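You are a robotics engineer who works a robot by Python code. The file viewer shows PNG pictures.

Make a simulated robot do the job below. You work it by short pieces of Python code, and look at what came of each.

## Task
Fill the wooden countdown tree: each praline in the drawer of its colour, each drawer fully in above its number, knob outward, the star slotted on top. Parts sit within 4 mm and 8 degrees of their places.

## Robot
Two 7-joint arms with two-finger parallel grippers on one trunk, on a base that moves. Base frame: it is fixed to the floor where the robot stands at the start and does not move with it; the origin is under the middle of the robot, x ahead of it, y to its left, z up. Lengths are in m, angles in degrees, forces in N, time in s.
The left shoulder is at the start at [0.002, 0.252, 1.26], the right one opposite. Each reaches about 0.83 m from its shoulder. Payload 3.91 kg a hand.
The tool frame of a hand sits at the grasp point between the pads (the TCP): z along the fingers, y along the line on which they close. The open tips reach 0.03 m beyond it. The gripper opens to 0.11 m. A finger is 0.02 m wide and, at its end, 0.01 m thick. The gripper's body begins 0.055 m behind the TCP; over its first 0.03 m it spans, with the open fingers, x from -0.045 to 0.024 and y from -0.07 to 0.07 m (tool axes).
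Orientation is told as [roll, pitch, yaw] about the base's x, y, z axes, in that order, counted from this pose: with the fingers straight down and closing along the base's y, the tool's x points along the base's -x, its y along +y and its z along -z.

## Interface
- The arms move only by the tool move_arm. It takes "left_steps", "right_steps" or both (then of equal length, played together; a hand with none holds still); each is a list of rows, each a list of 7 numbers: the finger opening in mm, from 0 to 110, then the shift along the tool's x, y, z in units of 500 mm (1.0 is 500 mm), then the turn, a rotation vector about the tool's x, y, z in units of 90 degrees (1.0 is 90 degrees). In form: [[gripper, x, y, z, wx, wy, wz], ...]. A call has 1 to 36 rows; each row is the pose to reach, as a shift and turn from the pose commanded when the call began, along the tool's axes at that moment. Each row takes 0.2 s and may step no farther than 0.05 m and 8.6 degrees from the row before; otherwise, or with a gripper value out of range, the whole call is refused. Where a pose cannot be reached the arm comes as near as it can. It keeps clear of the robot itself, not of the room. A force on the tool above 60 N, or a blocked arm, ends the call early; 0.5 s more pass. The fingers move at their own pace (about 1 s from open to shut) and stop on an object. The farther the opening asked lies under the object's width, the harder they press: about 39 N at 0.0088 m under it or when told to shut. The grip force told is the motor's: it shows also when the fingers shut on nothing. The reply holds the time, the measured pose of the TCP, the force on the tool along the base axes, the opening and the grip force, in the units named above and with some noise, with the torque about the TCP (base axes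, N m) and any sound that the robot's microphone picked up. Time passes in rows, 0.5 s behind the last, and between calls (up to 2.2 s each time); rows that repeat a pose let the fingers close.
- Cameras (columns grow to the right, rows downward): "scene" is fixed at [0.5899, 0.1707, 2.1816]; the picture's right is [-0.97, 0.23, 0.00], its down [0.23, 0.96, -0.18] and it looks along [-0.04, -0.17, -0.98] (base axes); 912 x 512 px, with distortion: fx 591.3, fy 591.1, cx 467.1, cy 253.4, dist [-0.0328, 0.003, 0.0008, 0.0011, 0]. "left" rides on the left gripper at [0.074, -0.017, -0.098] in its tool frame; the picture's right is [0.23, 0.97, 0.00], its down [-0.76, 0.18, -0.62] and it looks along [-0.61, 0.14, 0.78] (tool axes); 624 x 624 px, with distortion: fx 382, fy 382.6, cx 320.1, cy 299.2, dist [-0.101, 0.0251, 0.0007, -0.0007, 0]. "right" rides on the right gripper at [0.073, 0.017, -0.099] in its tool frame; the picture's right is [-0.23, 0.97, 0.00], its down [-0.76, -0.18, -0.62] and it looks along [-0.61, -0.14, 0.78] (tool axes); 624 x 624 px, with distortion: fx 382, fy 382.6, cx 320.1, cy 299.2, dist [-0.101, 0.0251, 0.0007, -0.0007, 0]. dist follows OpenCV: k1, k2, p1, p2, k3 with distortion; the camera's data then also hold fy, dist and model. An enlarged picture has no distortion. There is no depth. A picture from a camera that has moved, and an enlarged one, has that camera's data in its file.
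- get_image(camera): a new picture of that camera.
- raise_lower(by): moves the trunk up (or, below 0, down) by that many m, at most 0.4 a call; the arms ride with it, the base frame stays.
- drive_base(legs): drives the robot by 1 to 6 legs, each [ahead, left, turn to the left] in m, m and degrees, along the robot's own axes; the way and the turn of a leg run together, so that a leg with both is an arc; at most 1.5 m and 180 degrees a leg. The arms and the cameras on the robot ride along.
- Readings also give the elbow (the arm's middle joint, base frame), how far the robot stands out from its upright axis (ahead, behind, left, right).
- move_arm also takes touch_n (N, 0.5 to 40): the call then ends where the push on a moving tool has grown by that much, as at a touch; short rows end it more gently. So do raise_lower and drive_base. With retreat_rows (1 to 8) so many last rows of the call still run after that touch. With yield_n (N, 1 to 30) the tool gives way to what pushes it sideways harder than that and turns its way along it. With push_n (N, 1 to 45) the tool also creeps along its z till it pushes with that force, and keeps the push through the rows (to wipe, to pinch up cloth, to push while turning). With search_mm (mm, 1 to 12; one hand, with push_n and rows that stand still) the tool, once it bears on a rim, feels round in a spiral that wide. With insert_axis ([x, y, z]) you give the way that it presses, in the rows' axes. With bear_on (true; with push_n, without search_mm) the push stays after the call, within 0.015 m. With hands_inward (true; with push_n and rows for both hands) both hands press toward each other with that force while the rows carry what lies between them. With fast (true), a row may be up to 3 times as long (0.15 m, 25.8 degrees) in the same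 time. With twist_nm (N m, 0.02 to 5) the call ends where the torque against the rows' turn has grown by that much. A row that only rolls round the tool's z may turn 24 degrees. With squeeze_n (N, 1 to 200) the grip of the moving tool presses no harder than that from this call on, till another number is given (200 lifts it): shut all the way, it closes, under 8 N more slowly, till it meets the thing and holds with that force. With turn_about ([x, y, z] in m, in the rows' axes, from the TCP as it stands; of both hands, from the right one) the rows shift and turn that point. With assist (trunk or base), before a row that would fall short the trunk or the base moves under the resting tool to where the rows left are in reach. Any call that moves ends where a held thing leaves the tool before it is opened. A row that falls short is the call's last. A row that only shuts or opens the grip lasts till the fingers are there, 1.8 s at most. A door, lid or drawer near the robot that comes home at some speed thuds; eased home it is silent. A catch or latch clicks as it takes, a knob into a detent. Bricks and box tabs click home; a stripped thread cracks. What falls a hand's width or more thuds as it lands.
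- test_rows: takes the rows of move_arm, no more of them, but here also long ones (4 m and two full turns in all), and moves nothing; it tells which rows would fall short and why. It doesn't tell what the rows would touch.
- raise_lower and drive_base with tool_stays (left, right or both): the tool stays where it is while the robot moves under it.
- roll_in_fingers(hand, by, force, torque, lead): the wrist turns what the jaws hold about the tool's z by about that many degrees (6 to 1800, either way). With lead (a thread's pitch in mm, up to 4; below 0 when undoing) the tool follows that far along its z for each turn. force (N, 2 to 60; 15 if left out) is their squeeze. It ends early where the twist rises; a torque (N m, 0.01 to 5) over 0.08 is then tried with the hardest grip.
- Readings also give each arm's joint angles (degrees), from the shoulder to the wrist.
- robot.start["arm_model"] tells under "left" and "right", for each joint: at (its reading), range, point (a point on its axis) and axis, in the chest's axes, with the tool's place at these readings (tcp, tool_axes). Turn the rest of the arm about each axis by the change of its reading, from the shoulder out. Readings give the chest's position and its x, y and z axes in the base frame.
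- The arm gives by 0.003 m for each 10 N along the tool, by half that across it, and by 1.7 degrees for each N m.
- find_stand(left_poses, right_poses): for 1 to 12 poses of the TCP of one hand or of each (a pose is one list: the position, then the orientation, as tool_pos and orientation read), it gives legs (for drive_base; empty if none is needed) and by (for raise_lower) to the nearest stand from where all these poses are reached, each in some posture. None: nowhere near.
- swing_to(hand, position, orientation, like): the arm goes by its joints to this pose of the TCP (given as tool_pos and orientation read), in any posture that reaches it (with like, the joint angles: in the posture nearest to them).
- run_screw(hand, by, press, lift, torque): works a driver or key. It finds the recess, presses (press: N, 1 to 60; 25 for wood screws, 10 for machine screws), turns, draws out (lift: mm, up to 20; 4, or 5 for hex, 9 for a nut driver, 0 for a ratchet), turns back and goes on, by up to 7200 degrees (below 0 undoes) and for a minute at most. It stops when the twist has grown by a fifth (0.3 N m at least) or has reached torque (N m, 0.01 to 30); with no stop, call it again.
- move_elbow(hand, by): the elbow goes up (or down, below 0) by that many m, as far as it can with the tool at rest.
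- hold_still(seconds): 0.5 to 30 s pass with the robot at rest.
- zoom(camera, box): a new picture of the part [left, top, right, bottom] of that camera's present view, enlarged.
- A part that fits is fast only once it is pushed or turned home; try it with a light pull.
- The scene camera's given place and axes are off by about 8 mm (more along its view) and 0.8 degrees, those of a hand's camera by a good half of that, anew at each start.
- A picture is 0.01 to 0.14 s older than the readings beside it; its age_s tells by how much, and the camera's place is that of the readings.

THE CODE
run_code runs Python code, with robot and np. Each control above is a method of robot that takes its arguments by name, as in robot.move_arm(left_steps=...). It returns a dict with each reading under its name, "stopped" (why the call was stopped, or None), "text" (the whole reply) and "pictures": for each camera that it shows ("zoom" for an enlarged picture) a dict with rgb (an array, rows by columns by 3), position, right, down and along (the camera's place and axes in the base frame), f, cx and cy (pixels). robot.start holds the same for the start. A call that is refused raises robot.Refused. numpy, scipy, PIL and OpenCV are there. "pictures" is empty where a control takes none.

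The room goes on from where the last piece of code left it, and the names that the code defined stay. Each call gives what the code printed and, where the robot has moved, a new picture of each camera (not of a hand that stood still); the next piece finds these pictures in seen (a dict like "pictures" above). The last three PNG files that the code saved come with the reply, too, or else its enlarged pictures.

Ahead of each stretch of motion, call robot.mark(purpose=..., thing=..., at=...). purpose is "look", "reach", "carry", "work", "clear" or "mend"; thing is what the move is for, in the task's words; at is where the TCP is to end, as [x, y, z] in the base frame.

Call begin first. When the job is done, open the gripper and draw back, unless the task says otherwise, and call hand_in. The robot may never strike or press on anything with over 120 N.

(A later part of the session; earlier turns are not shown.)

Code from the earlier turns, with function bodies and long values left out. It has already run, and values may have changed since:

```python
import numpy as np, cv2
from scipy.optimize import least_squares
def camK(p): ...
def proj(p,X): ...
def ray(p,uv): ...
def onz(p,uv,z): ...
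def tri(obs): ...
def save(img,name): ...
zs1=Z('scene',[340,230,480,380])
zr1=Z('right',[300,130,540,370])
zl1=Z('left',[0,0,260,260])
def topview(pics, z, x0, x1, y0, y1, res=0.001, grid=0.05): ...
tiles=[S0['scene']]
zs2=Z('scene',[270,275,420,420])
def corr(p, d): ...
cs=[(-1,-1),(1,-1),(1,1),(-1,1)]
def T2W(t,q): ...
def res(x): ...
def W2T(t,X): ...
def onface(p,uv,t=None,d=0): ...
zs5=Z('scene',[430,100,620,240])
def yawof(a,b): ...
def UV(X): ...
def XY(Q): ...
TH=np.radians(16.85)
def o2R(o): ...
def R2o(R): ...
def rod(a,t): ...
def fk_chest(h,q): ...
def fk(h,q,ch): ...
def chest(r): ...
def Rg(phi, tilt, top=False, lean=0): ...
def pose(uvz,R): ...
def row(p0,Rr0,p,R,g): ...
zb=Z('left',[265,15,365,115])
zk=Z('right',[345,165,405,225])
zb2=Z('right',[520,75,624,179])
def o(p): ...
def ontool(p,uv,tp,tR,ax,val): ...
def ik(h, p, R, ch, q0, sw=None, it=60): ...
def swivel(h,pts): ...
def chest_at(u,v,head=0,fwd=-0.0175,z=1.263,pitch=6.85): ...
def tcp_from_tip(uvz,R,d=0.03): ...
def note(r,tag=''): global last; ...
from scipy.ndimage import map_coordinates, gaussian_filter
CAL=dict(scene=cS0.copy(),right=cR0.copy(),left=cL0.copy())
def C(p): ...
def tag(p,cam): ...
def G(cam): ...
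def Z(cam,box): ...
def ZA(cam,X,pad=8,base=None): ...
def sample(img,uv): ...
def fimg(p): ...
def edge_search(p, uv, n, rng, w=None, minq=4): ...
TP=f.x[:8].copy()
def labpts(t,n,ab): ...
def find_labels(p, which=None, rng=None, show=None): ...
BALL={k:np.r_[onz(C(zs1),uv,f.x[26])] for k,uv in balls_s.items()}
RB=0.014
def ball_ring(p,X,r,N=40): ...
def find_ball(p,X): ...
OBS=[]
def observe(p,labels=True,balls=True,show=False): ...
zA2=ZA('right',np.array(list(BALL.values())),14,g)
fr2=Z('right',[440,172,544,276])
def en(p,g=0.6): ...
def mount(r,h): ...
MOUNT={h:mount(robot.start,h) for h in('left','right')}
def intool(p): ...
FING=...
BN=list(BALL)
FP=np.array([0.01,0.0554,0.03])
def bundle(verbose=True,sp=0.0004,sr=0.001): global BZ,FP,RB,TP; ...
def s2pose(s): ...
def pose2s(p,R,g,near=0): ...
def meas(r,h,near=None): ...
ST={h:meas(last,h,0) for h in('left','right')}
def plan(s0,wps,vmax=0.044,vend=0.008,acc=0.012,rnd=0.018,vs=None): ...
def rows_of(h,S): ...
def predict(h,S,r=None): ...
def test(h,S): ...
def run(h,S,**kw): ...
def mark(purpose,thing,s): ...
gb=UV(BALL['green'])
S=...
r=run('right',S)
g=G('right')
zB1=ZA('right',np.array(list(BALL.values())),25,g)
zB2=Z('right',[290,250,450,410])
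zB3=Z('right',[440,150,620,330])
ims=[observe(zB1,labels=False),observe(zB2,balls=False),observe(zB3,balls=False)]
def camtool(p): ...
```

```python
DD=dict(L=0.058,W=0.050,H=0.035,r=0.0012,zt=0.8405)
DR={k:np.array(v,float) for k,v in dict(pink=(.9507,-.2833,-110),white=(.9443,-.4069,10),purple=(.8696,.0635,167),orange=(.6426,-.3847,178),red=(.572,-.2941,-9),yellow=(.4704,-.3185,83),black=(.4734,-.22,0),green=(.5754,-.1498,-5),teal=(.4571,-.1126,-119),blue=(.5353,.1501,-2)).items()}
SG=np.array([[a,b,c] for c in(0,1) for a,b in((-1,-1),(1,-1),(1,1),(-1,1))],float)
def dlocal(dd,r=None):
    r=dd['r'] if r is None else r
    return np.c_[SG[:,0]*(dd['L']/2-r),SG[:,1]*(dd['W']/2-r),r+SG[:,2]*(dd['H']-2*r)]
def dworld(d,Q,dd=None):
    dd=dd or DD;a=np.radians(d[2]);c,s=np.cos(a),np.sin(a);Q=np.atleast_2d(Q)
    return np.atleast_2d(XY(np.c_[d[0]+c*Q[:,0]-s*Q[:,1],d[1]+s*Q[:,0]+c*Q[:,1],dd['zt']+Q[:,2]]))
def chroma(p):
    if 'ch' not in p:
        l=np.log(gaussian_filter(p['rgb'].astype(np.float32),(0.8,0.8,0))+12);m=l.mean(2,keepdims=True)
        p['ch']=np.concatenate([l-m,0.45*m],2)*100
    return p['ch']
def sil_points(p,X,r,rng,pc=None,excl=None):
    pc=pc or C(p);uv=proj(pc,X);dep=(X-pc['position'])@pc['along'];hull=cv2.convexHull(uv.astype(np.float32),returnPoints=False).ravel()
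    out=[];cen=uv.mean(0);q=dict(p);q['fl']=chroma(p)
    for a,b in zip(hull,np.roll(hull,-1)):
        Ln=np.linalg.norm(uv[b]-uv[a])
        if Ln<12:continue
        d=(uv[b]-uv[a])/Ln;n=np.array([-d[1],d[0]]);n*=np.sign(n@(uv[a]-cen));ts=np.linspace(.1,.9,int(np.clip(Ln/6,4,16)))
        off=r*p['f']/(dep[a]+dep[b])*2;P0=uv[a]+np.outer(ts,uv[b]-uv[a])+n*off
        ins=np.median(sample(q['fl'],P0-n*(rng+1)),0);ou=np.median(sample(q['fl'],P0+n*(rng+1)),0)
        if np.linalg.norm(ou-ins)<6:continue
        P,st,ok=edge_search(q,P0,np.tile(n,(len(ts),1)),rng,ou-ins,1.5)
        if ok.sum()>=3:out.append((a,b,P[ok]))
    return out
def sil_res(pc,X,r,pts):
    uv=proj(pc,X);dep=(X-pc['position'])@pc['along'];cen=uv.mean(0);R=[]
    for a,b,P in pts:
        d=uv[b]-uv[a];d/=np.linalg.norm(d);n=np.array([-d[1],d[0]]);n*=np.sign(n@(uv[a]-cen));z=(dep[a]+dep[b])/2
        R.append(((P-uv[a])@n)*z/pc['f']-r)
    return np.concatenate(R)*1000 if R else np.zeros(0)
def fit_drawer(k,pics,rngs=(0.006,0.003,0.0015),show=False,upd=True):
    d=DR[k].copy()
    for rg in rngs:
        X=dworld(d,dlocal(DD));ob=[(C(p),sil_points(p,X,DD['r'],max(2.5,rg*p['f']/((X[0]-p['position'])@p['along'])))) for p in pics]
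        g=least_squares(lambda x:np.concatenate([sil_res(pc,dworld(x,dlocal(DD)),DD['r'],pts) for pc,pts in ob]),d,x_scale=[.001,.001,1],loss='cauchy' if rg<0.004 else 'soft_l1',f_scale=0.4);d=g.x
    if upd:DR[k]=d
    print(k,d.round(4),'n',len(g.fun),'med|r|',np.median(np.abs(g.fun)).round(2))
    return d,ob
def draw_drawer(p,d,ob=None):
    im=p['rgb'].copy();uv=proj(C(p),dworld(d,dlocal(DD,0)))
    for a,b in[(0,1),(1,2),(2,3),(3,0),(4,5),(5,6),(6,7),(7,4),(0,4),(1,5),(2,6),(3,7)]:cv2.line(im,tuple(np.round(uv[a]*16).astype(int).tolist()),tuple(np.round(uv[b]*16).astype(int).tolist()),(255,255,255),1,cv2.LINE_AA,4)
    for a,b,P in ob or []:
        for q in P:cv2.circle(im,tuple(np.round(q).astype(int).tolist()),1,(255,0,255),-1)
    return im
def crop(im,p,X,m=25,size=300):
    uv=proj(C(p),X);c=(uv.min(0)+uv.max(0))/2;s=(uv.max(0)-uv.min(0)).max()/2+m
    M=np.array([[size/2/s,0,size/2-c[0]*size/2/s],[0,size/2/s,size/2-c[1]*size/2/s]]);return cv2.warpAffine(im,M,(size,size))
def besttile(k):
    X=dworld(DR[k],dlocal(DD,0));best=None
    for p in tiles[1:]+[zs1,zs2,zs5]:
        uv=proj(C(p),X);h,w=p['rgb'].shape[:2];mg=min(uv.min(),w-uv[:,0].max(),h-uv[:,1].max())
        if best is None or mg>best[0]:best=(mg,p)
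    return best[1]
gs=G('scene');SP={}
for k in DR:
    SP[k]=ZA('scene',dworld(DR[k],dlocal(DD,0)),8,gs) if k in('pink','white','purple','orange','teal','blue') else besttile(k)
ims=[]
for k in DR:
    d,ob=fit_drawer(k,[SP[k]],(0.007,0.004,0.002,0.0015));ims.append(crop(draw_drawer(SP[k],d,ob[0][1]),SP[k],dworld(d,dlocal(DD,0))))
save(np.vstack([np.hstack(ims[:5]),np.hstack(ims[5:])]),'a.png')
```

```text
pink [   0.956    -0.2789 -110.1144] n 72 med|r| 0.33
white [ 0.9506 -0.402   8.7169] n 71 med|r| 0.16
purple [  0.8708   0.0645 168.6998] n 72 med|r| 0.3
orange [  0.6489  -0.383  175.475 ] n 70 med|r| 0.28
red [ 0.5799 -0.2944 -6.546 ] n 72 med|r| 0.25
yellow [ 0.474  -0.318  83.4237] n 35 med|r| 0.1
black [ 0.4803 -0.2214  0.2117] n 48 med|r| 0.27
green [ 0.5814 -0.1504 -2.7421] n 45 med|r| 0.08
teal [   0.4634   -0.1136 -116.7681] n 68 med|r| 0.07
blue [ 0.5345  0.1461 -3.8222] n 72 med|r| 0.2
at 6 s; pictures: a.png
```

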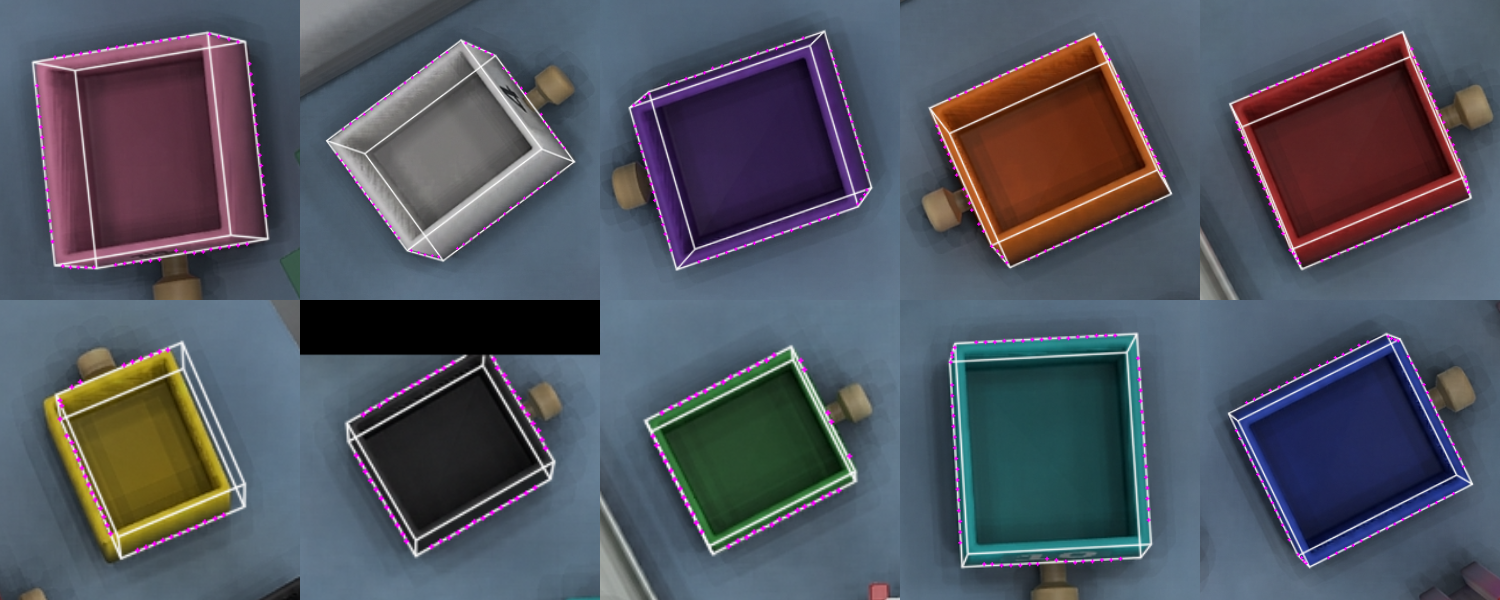

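```python
DR['yellow'][0]+=0.005
hr=ZA('right',dworld(DR['red'],dlocal(DD,0)),14,g if isinstance(g,dict) and 'rgb' in g else None);ho=ZA('right',dworld(DR['orange'],dlocal(DD,0)),14)
sets=dict(red=[SP['red'],hr,zr1],orange=[SP['orange'],ho,zr1],black=[SP['black'],zk],blue=[SP['blue'],zb,zb2],green=[zs1,zl1,zr1],teal=[SP['teal'],zr1],yellow=[SP['yellow'],zr1])
def joint(sets,free=('L','W','H','zt'),its=(0.004,0.002,0.0015)):
    for rg in its:
        obs={k:[(C(p),sil_points(p,dworld(DR[k],dlocal(DD)),DD['r'],max(2.5,rg*p['f']/((dworld(DR[k],[0,0,0])[0]-p['position'])@p['along'])))) for p in ps] for k,ps in sets.items()}
        ks=list(sets);npic=sum(len(v) for v in sets.values())
        def res(x):
            dd=dict(DD);dd.update(zip(free,x));R=[];j=0;E=x[len(free)+3*len(ks):].reshape(-1,2)
            for i,k in enumerate(ks):
                X=dworld(x[len(free)+3*i:][:3],dlocal(dd),dd)
                for pc,pts in obs[k]:
                    R.append(sil_res(corr(pc,np.r_[E[j],0,0,0,0]),X,dd['r'],pts)/0.3);j+=1
            return np.concatenate(R+[E.ravel()/0.0003])
        x0=np.r_[[DD[a] for a in free],np.concatenate([DR[k] for k in ks]),np.zeros(2*npic)]
        gg=least_squares(res,x0,x_scale=np.r_[[.001]*len(free),[.001,.001,1]*len(ks),[.001]*2*npic],loss='cauchy')
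        DD.update(zip(free,gg.x))
        for i,k in enumerate(ks):DR[k]=gg.x[len(free)+3*i:][:3].copy()
    print(DD,np.median(np.abs(gg.fun)),(gg.x[len(free)+3*len(ks):]*1000).round(1));return obs
obs=joint(sets)
for k in sets:print(k,DR[k])
ims=[crop(draw_drawer(p,DR[k],obs[k][i][1]),p,dworld(DR[k],dlocal(DD,0))) for k in sets for i,p in enumerate(sets[k])]
save(np.vstack([np.hstack(ims[:6]),np.hstack(ims[6:12]),np.hstack(ims[12:18])]),'a.png')
```

```text
{'L': np.float64(0.058039154371898945), 'W': np.float64(0.04991769499169772), 'H': np.float64(0.0362965828323162), 'r': 0.0012, 'zt': np.float64(0.8467721553120763)} 0.32157585394003485 [-0.1  0.  -0.3  0.3  0.7 -0.1  0.1  0.1 -0.2  0.1  0.2 -0.5 -0.2  0.  -0.  -0.7 -0.7 -0.   0.1 -0.2  0.  -0.1 -0.5  0.1 -0.6  0.3  0.1  0.  -0.1  0.1 -0.1
 -0.1 -0.  -0.2  0.4 -0. ]
red [ 0.5764 -0.2925 -6.5502]
orange [  0.6488  -0.3809 175.482 ]
black [ 0.4812 -0.2203  0.2473]
blue [ 0.5355  0.1447 -3.6626]
green [ 0.582  -0.1498 -2.709 ]
teal [   0.4645   -0.1128 -116.8001]
yellow [ 0.4798 -0.3175 83.3525]
at 6 s; pictures: a.png
```

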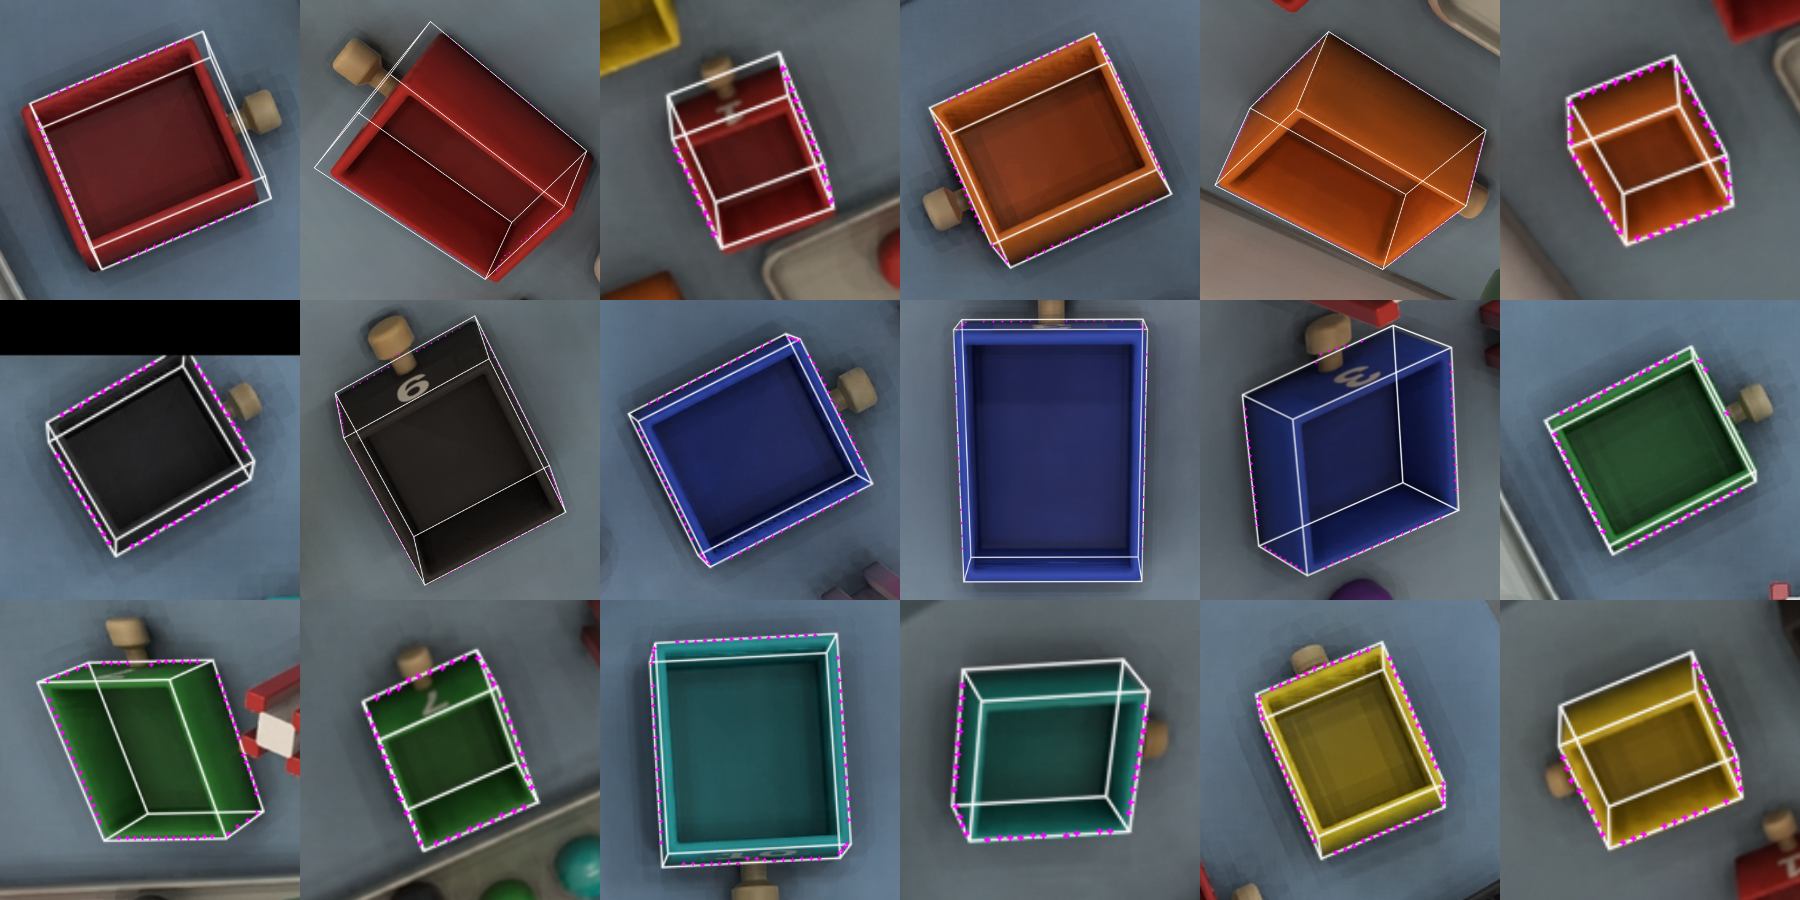

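```python
DR['red'][0]+=0.004
obs=joint(sets,its=(0.002,0.0015));print(DR['red'])
g=G('right');ims=[]
for k in('pink','red','orange','green'):
    p=ZA('right',BALL[k],8,g);im=p['rgb'].copy()
    for q in ball_ring(C(p),BALL[k],RB,60):cv2.circle(im,tuple(np.round(q).astype(int).tolist()),1,(255,255,0),-1)
    ims.append(crop(im,p,ball_ring(C(p),BALL[k],RB,4)[:0].reshape(0,3) if False else np.array([BALL[k]+[.014,.014,0],BALL[k]-[.014,.014,0],BALL[k]+[.014,-.014,0],BALL[k]-[.014,-.014,0]]),30,450))
save(np.hstack(ims),'a.png')
```

```text
{'L': np.float64(0.05811051151502998), 'W': np.float64(0.04985818479280068), 'H': np.float64(0.03604207376086446), 'r': 0.0012, 'zt': np.float64(0.8476718274908405)} 0.37700150026699 [ 0.7  0.  -0.9  0.   0.4 -1.3  0.1  0.1 -0.3  0.5  0.3 -0.2 -0.3 -0.1  0.1 -0.2 -0.7 -0.1 -0.  -0.2  0.3  0.  -0.3  0.  -0.8  0.1  0.3 -0.  -0.4  0.1 -0.1
 -0.  -0.3 -0.2  0.3 -0.1]
[ 0.5795 -0.2924 -6.6267]
at 6 s; pictures: a.png
```

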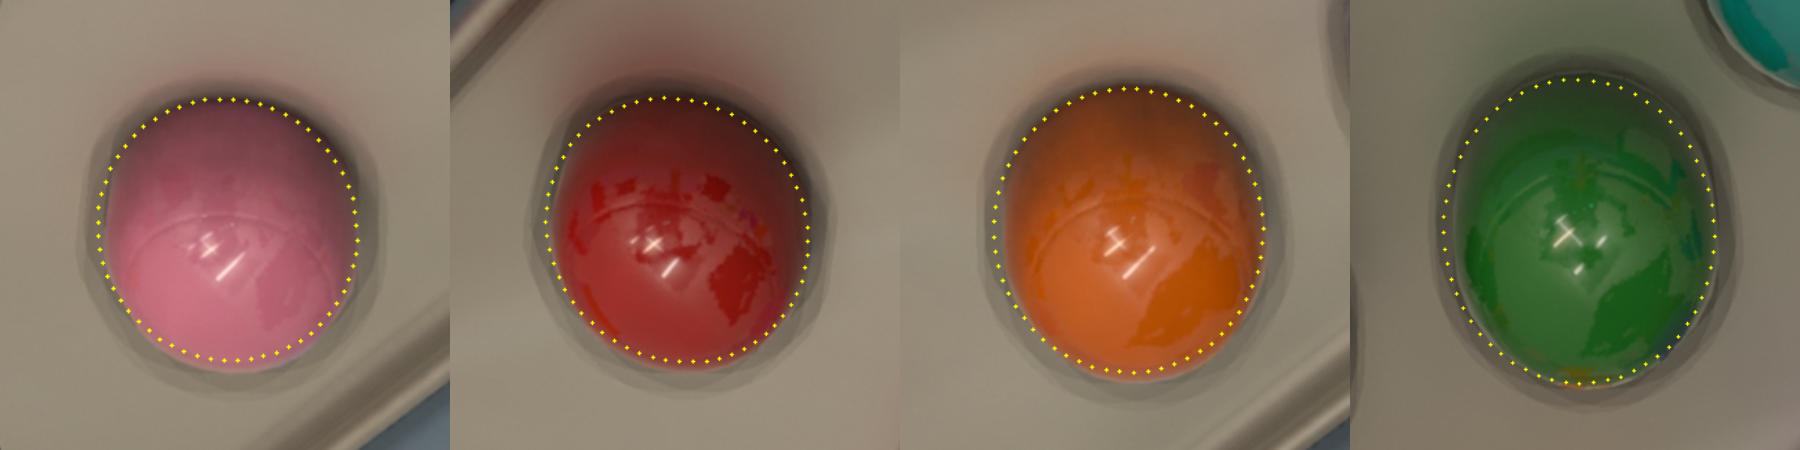

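```python
PS=np.array([0.0128,0.0135,0.010,0.011,0.848]) # base r, shoulder r, shoulder h, dome h, floor z
def pr_support(N,xy,ps):
    nxy=np.hypot(N[:,0],N[:,1]);return N@np.r_[xy,ps[4]]+np.maximum(ps[0]*nxy,N[:,2]*ps[2]+np.sqrt((ps[1]*nxy)**2+(ps[3]*np.maximum(N[:,2],0))**2))
def pr_cloud(xy,ps):
    t=np.linspace(0,2*np.pi,72,endpoint=False);rz=[(ps[0],0)]+[(ps[1]*np.cos(a),ps[2]+ps[3]*np.sin(a)) for a in np.linspace(0,np.pi/2,14)]
    return np.vstack([np.c_[xy[0]+r*np.cos(t),xy[1]+r*np.sin(t),np.full(72,ps[4]+z)] for r,z in rz])
def pr_points(p,xy,rng,pc=None):
    pc=pc or C(p);X=pr_cloud(xy,PS);dep=(X[0]-pc['position'])@pc['along']
    if dep<0.03:return None
    uv=proj(pc,X);t=np.linspace(0,2*np.pi,40,endpoint=False);n=np.c_[np.cos(t),np.sin(t)];P0=uv[(uv@n.T).argmax(0)]
    h,w=p['rgb'].shape[:2]
    if P0.min()<3 or P0[:,0].max()>w-4 or P0[:,1].max()>h-4:return None
    q=dict(p);q['fl']=chroma(p);cen=P0.mean(0);rg=max(2,rng*p['f']/dep)
    ins=np.median(sample(q['fl'],cen+(P0-cen)*0.8),0);ou=np.median(sample(q['fl'],cen+(P0-cen)*1.3),0)
    P,st,ok=edge_search(q,P0,n,rg,ou-ins,1.0)
    if ok.sum()<20:return None
    P,n=P[ok],n[ok];v=np.c_[(P[:,0]-p['cx'])/p['f'],(P[:,1]-p['cy'])/p['f']]
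    N=np.c_[n,-(n*v).sum(1)];return P,N/np.linalg.norm(N,axis=1)[:,None]
def pr_res(pc,xy,ps,N):
    R=camK(pc)[2];Nw=N@R;return (pr_support(Nw,xy,ps)-Nw@pc['position'])*1000
def fit_pr(k,p,rngs=(0.005,0.0025,0.0015),upd=False):
    xy=BALL[k][:2].copy();pc=C(p)
    for rg in rngs:
        o=pr_points(p,xy,rg,pc)
        if o is None:return None
        gg=least_squares(lambda x:pr_res(pc,x,PS,o[1]),xy,x_scale=.001,loss='cauchy',f_scale=0.4);xy=gg.x
    if upd:BALL[k][:2]=xy
    return xy,o,np.median(np.abs(gg.fun))
PO=[];LO=[(o['p'],o['lab']) for o in OBS if o['lab']]
def add_pr(p,names):
    got=[]
    for k in names:
        o=fit_pr(k,p)
        if o and o[2]<0.6:PO.append((p,k,o[1][1]));got.append((k,round(o[2],2)))
    print(p['cam'],got)
col=[k for k in BN if k!='white']
def remeasure():
    PO.clear()
    for p,n in((zs1,col),(zA2,col),(zr1,[k for k in col if k!='yellow']),(zl1,['red','yellow']),(zB1,col)):add_pr(p,n)
remeasure()
DO=[]
def add_dr(p,k,rg=0.0015):
    d,ob=fit_drawer(k,[p],(0.003,rg),upd=False);DO.append((p,k,ob[0][1]))
import io,contextlib
with contextlib.redirect_stdout(io.StringIO()):
    for k,ps in sets.items():
        for p in ps:add_dr(p,k)
DR0={k:v.copy() for k,v in DR.items()}
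def bundle(verbose=True,sp=0.0008,sr=0.0012):
    global TP,PS,FP
    keys=[]
    def key(p):
        if p['cam']=='scene':return -1
        for j,(cam,pos,al) in enumerate(keys):
            if cam==p['cam'] and np.linalg.norm(pos-p['position'])<0.0002 and np.linalg.norm(al-p['along'])<0.001:return j
        keys.append((p['cam'],p['position'],p['along']));return len(keys)-1
    kl=[key(o[0]) for o in LO];kp=[key(o[0]) for o in PO];kd=[key(o[0]) for o in DO];dn=sorted({o[1] for o in DO});nd=58+3*len(dn)
    x0=np.r_[TP,CAL['scene'],CAL['right'],CAL['left'],PS,FP,[DD[a] for a in('L','W','H','zt')],np.array([BALL[k][:2] for k in BN]).ravel(),np.concatenate([DR0[k]*[1,1,.001] for k in dn]),np.zeros(6*len(keys))]
    def res(x,det=False):
        t=x[:8];cal=dict(scene=x[8:14],right=x[14:20],left=x[20:26]);B=x[38:58].reshape(-1,2);D=x[58:nd].reshape(-1,3)*[1,1,1000];E=x[nd:].reshape(-1,6);r=[];cache={}
        dd=dict(DD);dd.update(zip(('L','W','H','zt'),x[34:38]))
        def cam(p,k):
            if id(p) not in cache:cache[id(p)]=corr(p,cal[p['cam']]+(E[k] if k>=0 else 0))
            return cache[id(p)]
        a=[(proj(cam(p,k),np.vstack([labpts(t,n,cs) for n in lab]))-np.vstack(list(lab.values()))).ravel()/0.6 for (p,lab),k in zip(LO,kl)]
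        b=[pr_res(cam(p,k),B[BN.index(n)],x[26:31],N)/0.7 for (p,n,N),k in zip(PO,kp)]
        c=[sil_res(cam(p,k),dworld(D[dn.index(n)],dlocal(dd),dd),dd['r'],pts)/0.8 for (p,n,pts),k in zip(DO,kd)]
        fg=np.concatenate([(proj(corr(intool(p),cal[p['cam']]),[sx*x[31],sy*x[32],x[33]])[0]-uv)/3 for p,(sx,sy),uv in FING])
        pri=[(x[31:34]-[0.01,0.0554,0.03])/[0.0007,0.0005,0.0007],(E/np.array([sp]*3+[sr]*3)).ravel(),(B-x0[38:58].reshape(-1,2)).ravel()/0.05]
        for cc,(a_,b_) in dict(scene=(np.array([.006,.006,.012]),.009),right=(.0035,.005),left=(.0035,.005)).items(): pri+=[cal[cc][:3]/a_,cal[cc][3:]/b_]
        if det:
            print('lab',[round(float(np.sqrt(np.mean(v**2))),1) for v in a],'pr',np.median(np.abs(np.concatenate(b))).round(2),'dr',[round(float(np.median(np.abs(v))),1) for v in c],'fing',fg.round(1))
            print('pose err',(E*1000).round(1).tolist())
        sq=lambda v:np.sign(v)*np.sqrt(np.log1p(v**2))
        return np.concatenate(a+[sq(np.concatenate(b)),sq(np.concatenate(c)),fg]+pri)
    gg=least_squares(res,x0,x_scale=0.002,max_nfev=25)
    x=gg.x;TP=x[:8];CAL.update(scene=x[8:14],right=x[14:20],left=x[20:26]);PS=x[26:31];FP=x[31:34];DD.update(zip(('L','W','H','zt'),map(float,x[34:38])))
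    for i,k in enumerate(BN):BALL[k]=np.r_[x[38+2*i:40+2*i],PS[4]+0.01]
    for i,k in enumerate(dn):DR0[k]=x[58+3*i:61+3*i]*[1,1,1000]
    sd=np.sqrt(np.diag(np.linalg.pinv(gg.jac.T@gg.jac)))
    if verbose:
        res(x,True);print('tree',UV([TP[0],TP[1],TP[5]]),np.degrees(TP[2]-TH).round(2),TP[3:],'sd',sd[:8]);print('praline',PS,sd[26:31],'finger',FP,DD,sd[37])
        for c in CAL:print(c,(CAL[c]*1000).round(1))
bundle(False);remeasure();bundle()
```

```text
scene [('red', np.float64(0.35)), ('pink', np.float64(0.08)), ('black', np.float64(0.23)), ('orange', np.float64(0.33)), ('green', np.float64(0.26)), ('purple', np.float64(0.34)), ('teal', np.float64(0.14)), ('blue', np.float64(0.37)), ('yellow', np.float64(0.35))]
right [('red', np.float64(0.47)), ('pink', np.float64(0.24)), ('black', np.float64(0.5)), ('orange', np.float64(0.49)), ('green', np.float64(0.46)), ('purple', np.float64(0.37)), ('teal', np.float64(0.27)), ('blue', np.float64(0.51)), ('yellow', np.float64(0.35))]
right [('red', np.float64(0.18)), ('pink', np.float64(0.23)), ('black', np.float64(0.43)), ('orange', np.float64(0.15)), ('green', np.float64(0.19)), ('purple', np.float64(0.2)), ('teal', np.float64(0.1)), ('blue', np.float64(0.18))]
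left [('red', np.float64(0.33)), ('yellow', np.float64(0.04))]
right [('red', np.float64(0.25)), ('pink', np.float64(0.13)), ('black', np.float64(0.27)), ('orange', np.float64(0.2)), ('green', np.float64(0.25)), ('purple', np.float64(0.27)), ('teal', np.float64(0.16)), ('blue', np.float64(0.27)), ('yellow', np.float64(0.25))]
scene [('red', np.float64(0.08)), ('pink', np.float64(0.34)), ('black', np.float64(0.15)), ('orange', np.float64(0.11)), ('green', np.float64(0.08)), ('purple', np.float64(0.04)), ('teal', np.float64(0.16)), ('blue', np.float64(0.08)), ('yellow', np.float64(0.1))]
right [('red', np.float64(0.1)), ('pink', np.float64(0.24)), ('black', np.float64(0.14)), ('orange', np.float64(0.06)), ('green', np.float64(0.12)), ('purple', np.float64(0.14)), ('teal', np.float64(0.12)), ('blue', np.float64(0.13)), ('yellow', np.float64(0.08))]
right [('red', np.float64(0.29)), ('pink', np.float64(0.12)), ('black', np.float64(0.31)), ('orange', np.float64(0.3)), ('green', np.float64(0.33)), ('purple', np.float64(0.41)), ('teal', np.float64(0.13)), ('blue', np.float64(0.38))]
left [('red', np.float64(0.12)), ('yellow', np.float64(0.15))]
right [('red', np.float64(0.1)), ('pink', np.float64(0.21)), ('black', np.float64(0.1)), ('orange', np.float64(0.12)), ('green', np.float64(0.18)), ('purple', np.float64(0.17)), ('teal', np.float64(0.13)), ('blue', np.float64(0.16)), ('yellow', np.float64(0.07))]
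lab [0.3, 0.3, 0.3, 0.4, 0.5] pr 0.23 dr [0.1, 0.2, 0.5, 0.1, 0.2, 0.4, 0.1, 0.1, 0.2, 0.2, 0.2, 0.2, 0.1, 0.4, 0.1, 0.4, 0.2, 0.3] fing [-0.5  0.2  0.1 -0.2 -0.  -0.6  0.3  0.7  0.6  0.2 -0.1 -0.5 -0.5  0.2  0.1  0.1]
pose err [[0.1, 0.6, -0.3, -0.7, -0.0, 0.2], [0.3, -0.7, 0.9, 0.2, 0.8, 0.4], [0.1, -0.0, -1.2, 0.2, -0.2, -0.2], [-0.1, 0.1, 0.6, 0.3, -0.6, -0.4]]
tree [ 0.7925 -0.1474  0.9381] 0.93 [0.0593 0.0572 0.9381 0.0302 0.0163] sd [0.0011 0.0006 0.0014 0.0001 0.0001 0.0014 0.0001 0.0001]
praline [0.0127 0.0127 0.008  0.0131 0.8527] [0.0001 0.0001 0.0006 0.0011 0.0015] finger [0.0097 0.0555 0.0301] {'L': 0.05797057255204779, 'W': 0.049710660613634466, 'H': 0.03595357868752424, 'r': 0.0012, 'zt': 0.8480676187812687} 0.0015167993804089202
scene [-0.7  1.2 23.8 -1.5 -4.3 -8.4]
right [ 2.1 -0.8  1.3 -2.9  1.6  4.7]
left [ 6.3  5.9  0.8 -0.2 -3.7  1.4]
at 6 s; pictures: none, as the robot has not moved
```

```python
def sync(h,r,w=0.75):
    a=meas(r,h);b=pose2s(*fk(h,r[h+'_joint angles'],chest(r))[:2],a[6],ST[h][3]);m=(a+b)/2
    ST[h][:3]+=w*(m[:3]-ST[h][:3]);ST[h][3:6]+=0.6*(m[3:6]-ST[h][3:6])
sync('right',last)
def run(h,S,w=0.6,**kw):
    for i in range(0,len(S),36):
        part=S[i:i+36]
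        r=note(robot.move_arm(**{h+'_steps':rows_of(h,part)},**kw),h)
        m=meas(r,h,part[-1][3]);short=[k for k in r if 'short' in k]
        if r['stopped'] or short:
            ST[h]=m.copy();ST[h][6]=part[-1][6];sync(h,r,1.0);print('STOPPED',ST[h].round(4),r['text']);return r
        ST[h]=part[-1].copy()
    d=m-ST[h];pts=fk(h,r[h+'_joint angles'],chest(r))[2];sync(h,r,w)
    extra={k:v for k,v in r.items() if k not in robot.start and 'allow' not in k}
    print('t',r['time_s'],'at',m.round(4),'d',np.r_[d[:3]*1000,d[3:6]].round(1),'F',r[h+'_ft_force'],'grip',r[h+'_grasp_force'],'q',np.round(r[h+'_joint angles']).astype(int),'elbow',UV(r[h+'_elbow']).round(3),'sw',round(swivel(h,pts)),extra or '')
    return r
for k in DR0:
    if k in sets:DR[k]=DR0[k].copy()
gb=UV(BALL['green']);print(gb,DR['green'])
S=plan(ST['right'],[[gb[0],gb[1],0.91,DR['green'][2]-90,0,0,36]],vend=0.012);predict('right',S);mark('reach','green praline',S[-1]);r=run('right',S)
```

```text
[ 0.6738 -0.153   0.8627] [ 0.581  -0.1489 -2.6859]
rows 10 pred q [ 101.   33. -121.   82.  -81.   63.  -52.] elbow [ 0.431 -0.286  1.267] min v,z -0.309 1.267 err 0.0
t 8.2 at [  0.673   -0.1547   0.9103 -92.55    -0.       0.3     36.    ] d [-0.8 -1.7  0.3  0.1  0.   0.3] F [-0.2, -0.1, -0.3] grip 0.0 q [ 102   33 -122   82  -81   62  -53] elbow [ 0.432 -0.284  1.271] sw 26
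at 8 s; pictures: scene, right
```

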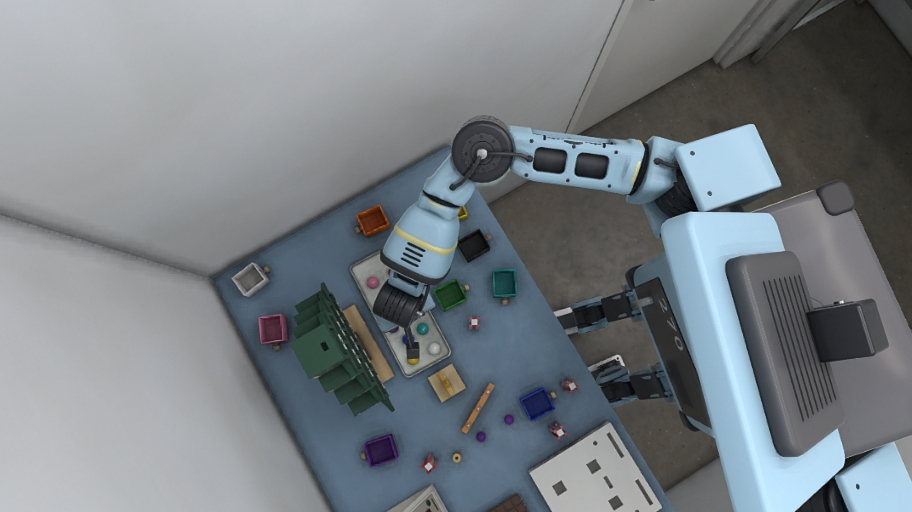

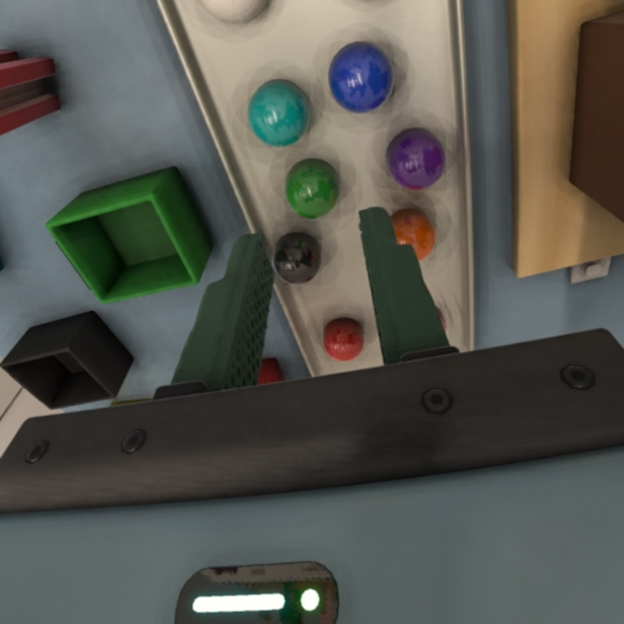

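```python
g=G('right');zC1=Z('right',[230,30,460,260]);zC2=Z('right',[260,220,420,380]);zC3=Z('right',[35,140,225,330]);zC4=Z('right',[0,290,145,435])
add_pr(zC1,['green','teal','blue','purple']);add_pr(zC2,['red','black']);add_dr(zC3,'green');add_dr(zC4,'black')
bundle()
for k in BN:print(k,UV(BALL[k]))
for k in DR0:
    if k in sets:DR[k]=DR0[k].copy();print(k,DR[k])
save(np.hstack([draw_drawer(zC3,DR['green']),draw_drawer(zC4,DR['black']),zC1['rgb']]),'a.png')
```

```text
right [('green', np.float64(0.27)), ('teal', np.float64(0.23)), ('blue', np.float64(0.1)), ('purple', np.float64(0.26))]
right [('red', np.float64(0.23)), ('black', np.float64(0.18))]
green [ 0.5802 -0.1474 -2.4592] n 96 med|r| 0.14
black [ 0.4808 -0.2178  1.0078] n 96 med|r| 0.15
lab [0.3, 0.3, 0.3, 0.4, 0.5] pr 0.22 dr [0.1, 0.2, 0.5, 0.1, 0.2, 0.5, 0.1, 0.2, 0.2, 0.3, 0.2, 0.3, 0.1, 0.3, 0.1, 0.4, 0.2, 0.4, 0.2, 0.1] fing [-0.5  0.  -0.  -0.3 -0.  -0.6  0.3  0.8  0.5  0.3 -0.1 -0.5 -0.5  0.2  0.1  0.1]
pose err [[0.1, 0.5, -0.2, -0.5, 0.0, 0.3], [0.6, -0.8, 0.9, 0.4, 0.6, 0.7], [0.3, -0.3, -1.3, 0.3, -0.2, -0.2], [-0.1, -0.1, 0.4, 0.5, -0.8, -0.2], [0.6, 0.6, 0.1, -0.7, 0.6, -0.7]]
tree [ 0.7922 -0.1471  0.9383] 0.94 [0.0592 0.0572 0.9383 0.0302 0.0163] sd [0.0007 0.0006 0.0014 0.0001 0.0001 0.0012 0.0001 0.0001]
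praline [0.0127 0.0127 0.0086 0.0125 0.8529] [0.0001 0.0001 0.0006 0.001  0.0012] finger [0.0097 0.0556 0.03  ] {'L': 0.057913772714089415, 'W': 0.0495860821878198, 'H': 0.036347713749348774, 'r': 0.0012, 'zt': 0.8481183342648362} 0.001159995921866571
scene [ 0.1  1.7 23.9 -1.2 -4.5 -8.4]
right [ 2.1 -0.7  1.1 -2.9  1.8  4.4]
left [ 6.3  5.9  0.6 -0.3 -3.6  1.5]
red [ 0.6639 -0.2556  0.8629]
pink [ 0.716  -0.2594  0.8629]
black [ 0.654  -0.1886  0.8629]
orange [ 0.7155 -0.1916  0.8629]
green [ 0.6734 -0.1527  0.8629]
purple [ 0.7241 -0.1519  0.8629]
teal [ 0.6694 -0.1154  0.8629]
blue [ 0.7068 -0.1111  0.8629]
white [ 0.6698 -0.0661  0.8629]
yellow [ 0.7187 -0.0694  0.8629]
orange [  0.6484  -0.3793 175.4793]
red [ 0.5799 -0.2915 -6.5936]
yellow [ 0.4801 -0.3159 83.34  ]
black [ 0.481  -0.2191  0.4377]
green [ 0.5806 -0.1485 -2.7387]
teal [   0.4646   -0.1121 -116.7858]
blue [ 0.5347  0.1449 -3.5985]
at 8 s; pictures: a.png
```

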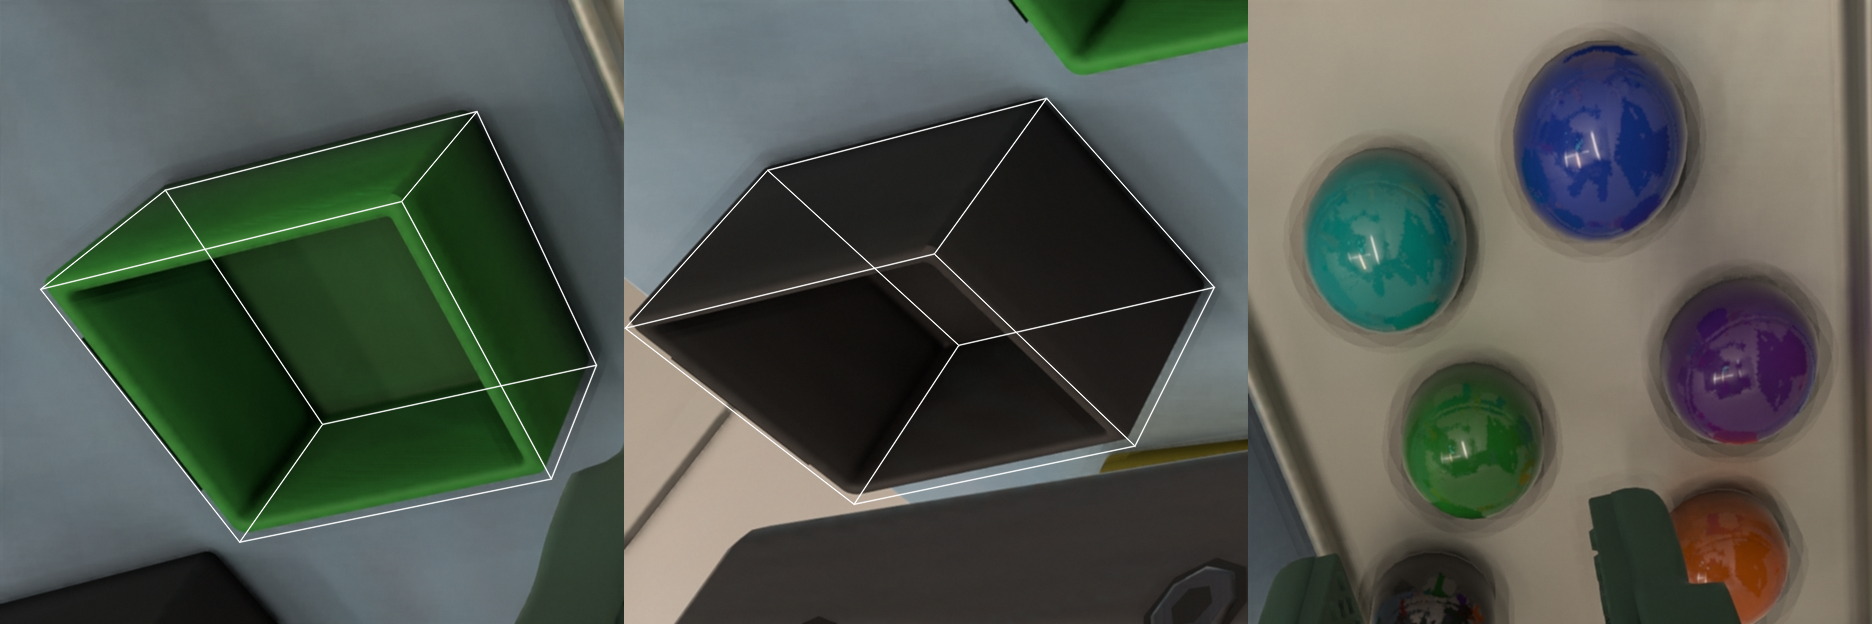

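```python
def withgrip(S,g,n=1):
    e=S[-1].copy();e[6]=g;return np.vstack([S]+[e]*n)
gb=UV(BALL['green']);ZF=0.8529
S=plan(ST['right'],[[gb[0],gb[1],ZF+0.003,DR['green'][2]-90,0,0,35]],vmax=0.02,vend=0.004)
mark('reach','green praline',S[-1]);r=run('right',withgrip(S,0),squeeze_n=10);print(r['text'])
```

```text
t 10.5 at [  0.6725  -0.1521   0.8565 -92.8497  -0.1     -0.2     26.4   ] d [-1.   0.5  0.6 -0.1 -0.1 -0.2] F [0.7, -0.2, 0.2] grip 7.1 q [  95   30 -122   76  -83   58  -54] elbow [ 0.44  -0.274  1.236] sw 26 
time_s: 10.5
left_tool_pos: [0.5999, 0.5753, 1.2817]
left_orientation: [0.0, 0.0, 6.4]
left_ft_force: [0.3, 0.4, -0.7]
left_ft_torque: [-0.01, 0.02, 0.01]
left_grip_width: 0.1101
left_grasp_force: 0.1
left_joint angles: [119.5, 43.8, -88.1, 81.5, -75.7, 109.5, -139.5]
left_elbow: [0.3472, 0.7141, 1.3648]
right_tool_pos: [0.6878, 0.0493, 0.8865]
right_orientation: [-0.2, 0.1, -76.0]
right_ft_force: [0.7, -0.2, 0.2]
right_ft_torque: [0.02, 0.0, 0.02]
right_grip_width: 0.0264
right_grasp_force: 7.1
right_joint angles: [95.1, 30.5, -121.8, 76.3, -82.9, 58.1, -53.5]
right_elbow: [0.5002, -0.1351, 1.2356]
right joints allow a turn about the tool's z of: [230.0, -110.0]
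trunk travel left (down, up): [-0.514, 0.0]
robot x, y, heading: [0.1524, 0.229, 6.3]
stands out: [0.569, 0.28, 0.529, 0.48]
chest position: [0.1384, 0.2267, 1.2624]
chest axes: [[0.9869, 0.1097, -0.1186], [-0.1105, 0.9939, 0.0], [0.1178, 0.0131, 0.9929]]
at 10 s; pictures: scene, right
```

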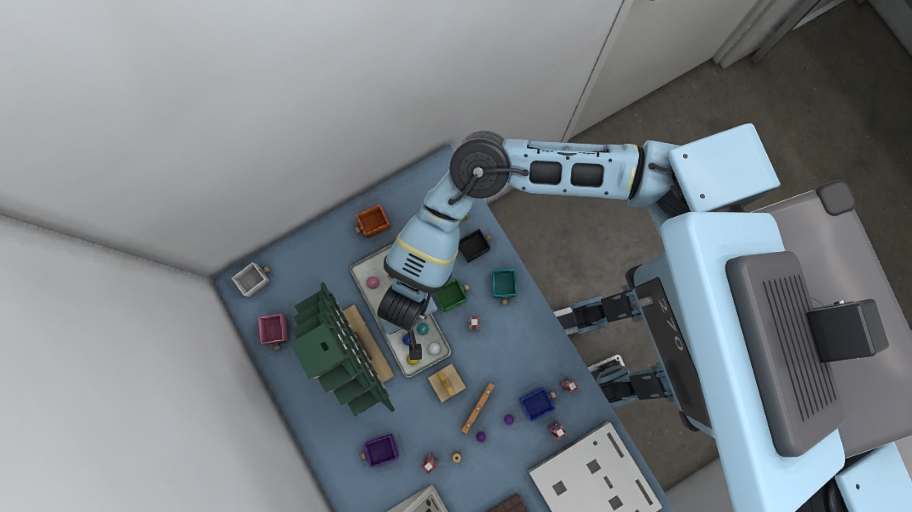

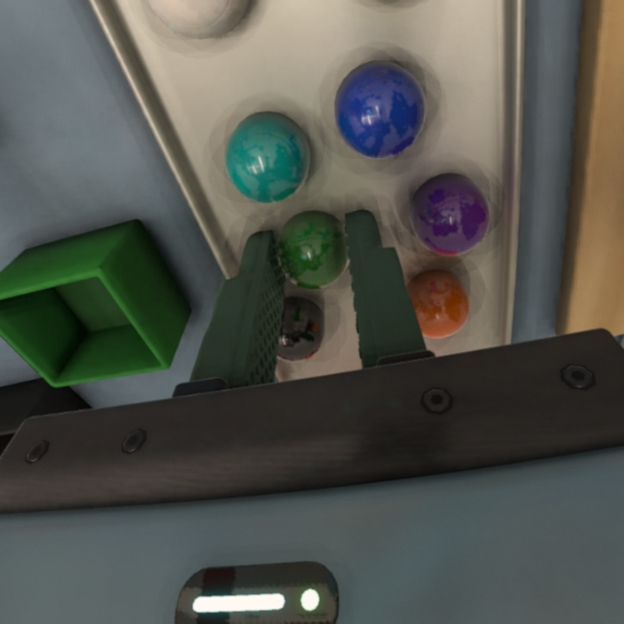

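```python
def onplane_tool(p,uv,ax,val):
    c,v=ray(corr(intool(p),CAL[p['cam']]),uv);v=np.atleast_2d(v);s=(val-c[ax])/v[:,ax];return c+v*s[:,None]
print((onplane_tool(fr2,[(117,128),(176,117),(240,103),(285,112),(430,282),(480,294),(560,292),(620,348)],0,0.0097)*1000).round(1))
print((onplane_tool(fr2,[(285,112),(430,282),(480,294),(560,292),(620,348)],0,0.008)*1000).round(1))
def dloc(d,X):
    Q=np.atleast_2d(UV(X));a=np.radians(d[2]);c,s=np.cos(a),np.sin(a);du=Q[:,0]-d[0];dv=Q[:,1]-d[1];return np.c_[c*du+s*dv,-s*du+c*dv,Q[:,2]-DD['zt']]
print('rim inner',(dloc(DR['green'],onz(C(zC3),[(70,293),(390,214),(526,462),(245,515)],DD['zt']+0.0355))*1000).round(1))
print('rim inner blue',(dloc(DR['blue'],onz(C(zb),[o(p) if False else (p[0]-624,p[1]) for p in [(822,206),(1043,206),(832,505),(1040,505)]],DD['zt']+0.0355))*1000).round(1))
for z in(0.002,0.003,0.004,0.005):print(z,(dloc(DR['green'],onz(C(zC3),[(320,420),(480,382)],DD['zt']+z))*1000).round(1).tolist())
```

```text
[[ 9.7 55.5 29.8]
 [ 9.7 59.1 29.5]
 [ 9.7 63.  29.5]
 [ 9.7 64.8 27. ]
 [ 9.7 64.4  4.2]
 [ 9.7 66.   2.1]
 [ 9.7 69.4  0.7]
 [ 9.7 69.5 -5.3]]
[[ 8.  66.1 30.4]
 [ 8.  65.6  7. ]
 [ 8.  67.3  4.8]
 [ 8.  70.7  3.4]
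 [ 8.  70.9 -2.8]]
rim inner [[-26.   22.9  35.5]
 [ 26.   23.2  35.5]
 [ 25.9 -21.2  35.5]
 [-25.3 -20.3  35.5]]
rim inner blue [[-24.8 -21.4  35.5]
 [-24.7  21.2  35.5]
 [ 26.6 -21.7  35.5]
 [ 26.7  21.6  35.5]]
0.002 [[-27.4, -22.8, 2.0], [6.9, -22.2, 2.0]]
0.003 [[-26.6, -22.3, 3.0], [7.4, -21.7, 3.0]]
0.004 [[-25.9, -21.8, 4.0], [8.0, -21.2, 4.0]]
0.005 [[-25.1, -21.3, 5.0], [8.5, -20.6, 5.0]]
at 10 s; pictures: none, as the robot has not moved
```

```python
d=DR['green'];s=ST['right'].copy();s[6]=0
S=plan(ST['right'],[[s[0],s[1],0.912,s[3],0,0,0],[d[0],d[1],0.912,d[2]-90,0,0,0],[d[0],d[1],0.893,d[2]-90,0,0,0]],rnd=0.014,vend=0.008)
print(S[:,:3]);mark('carry','green praline',[d[0],d[1],0.859,d[2]-90,0,0,0]);r=run('right',S)
def tool_cam_pic(p,h='right'):
    # picture with its camera placed by the hand's tracked state (so that fits are relative to the hand)
    q=dict(p);P,R=s2pose(ST[h]);m=MOUNT[h];q['position']=P+R@m[0];q['right'],q['down'],q['along']=[R@v for v in m[1:]];return q
def ZH(X,pad=12,h='right',base=None): return tool_cam_pic(ZA(h,X,pad,base),h)
p=ZH(dworld(d,dlocal(DD,0)),16);d2,ob=fit_drawer('green',[p],(0.002,0.001),upd=False);print(ST['right']);save(draw_drawer(p,d2,ob[0][1]),'a.png')
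```

```text
[[ 0.6731 -0.1525  0.8732]
 [ 0.6729 -0.1525  0.9016]
 [ 0.6398 -0.151   0.912 ]
 [ 0.604  -0.1495  0.912 ]
 [ 0.5817 -0.1485  0.9063]
 [ 0.5806 -0.1485  0.893 ]]
t 12.1 at [  0.583   -0.1473   0.8928 -92.8495  -0.1     -0.3     26.4   ] d [ 2.3  1.2 -0.2 -0.1 -0.1 -0.3] F [-0.5, -0.4, -0.1] grip 8.1 q [ 102   44 -124  104  -93   60  -38] elbow [ 0.386 -0.327  1.269] sw 23 
green [ 0.5798 -0.1488 -2.6506] n 71 med|r| 0.06
[  0.5819  -0.1482   0.8926 -92.8342  -0.0197  -0.1356   0.    ]
at 12 s; pictures: scene, right, a.png
```

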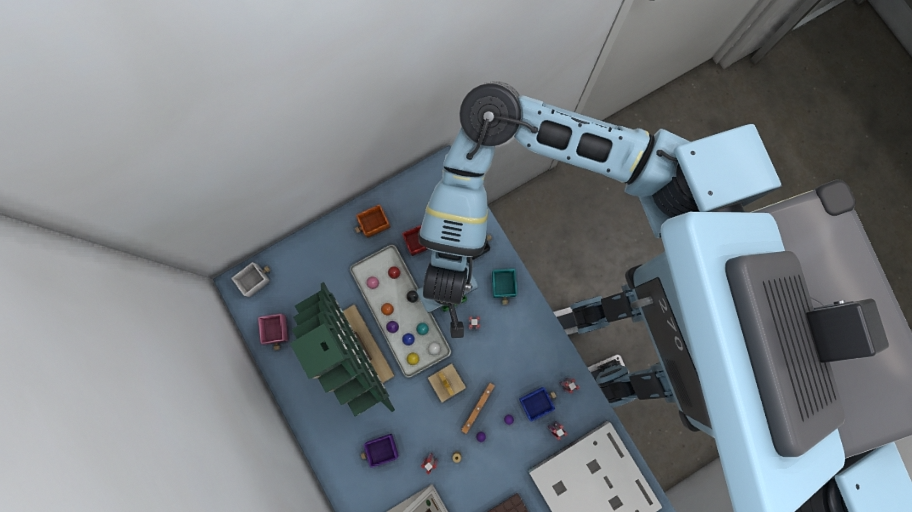

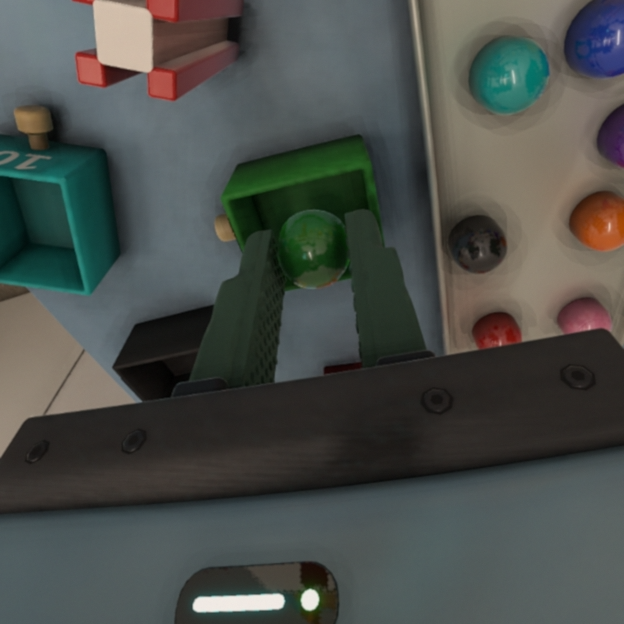

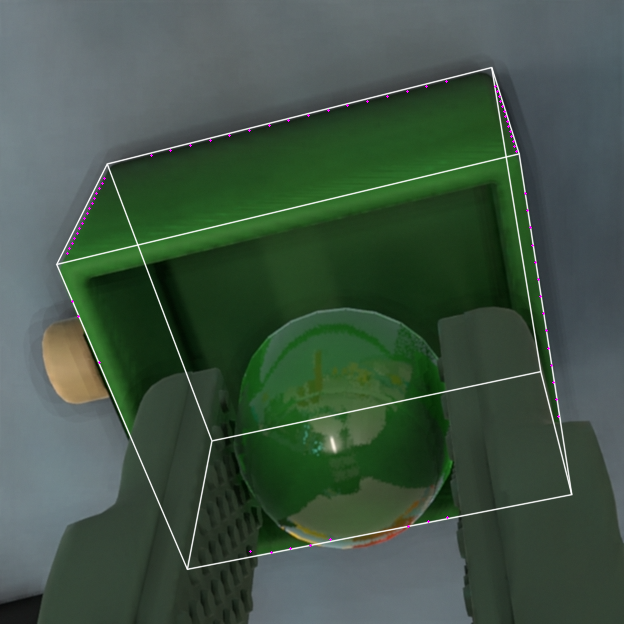

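```python
S=plan(ST['right'],[[d2[0],d2[1],0.886,d2[2]-90,0,0,0],[d2[0],d2[1],0.859,d2[2]-90,0,0,0]],rnd=0.004,vmax=0.012,vend=0.004)
r=run('right',withgrip(S,30))
p=ZH(dworld(d,dlocal(DD,0)),16);d3,ob=fit_drawer('green',[p],(0.002,0.001),upd=False);print(ST['right']);save(draw_drawer(p,d3,ob[0][1]),'a.png')
```

```text
t 13.6 at [  0.5794  -0.1483   0.8586 -92.5493   0.2      0.2     30.    ] d [-0.4  0.5 -0.4  0.1  0.2  0.2] F [0.3, 0.8, -0.4] grip 0.1 q [  98   43 -124  102  -97   57  -37] elbow [ 0.394 -0.326  1.25 ] sw 25 
green [ 0.5794 -0.1488 -2.3227] n 57 med|r| 0.04
[  0.579   -0.1485   0.8594 -92.5905   0.1151   0.0961  30.    ]
at 14 s; pictures: scene, right, a.png
```

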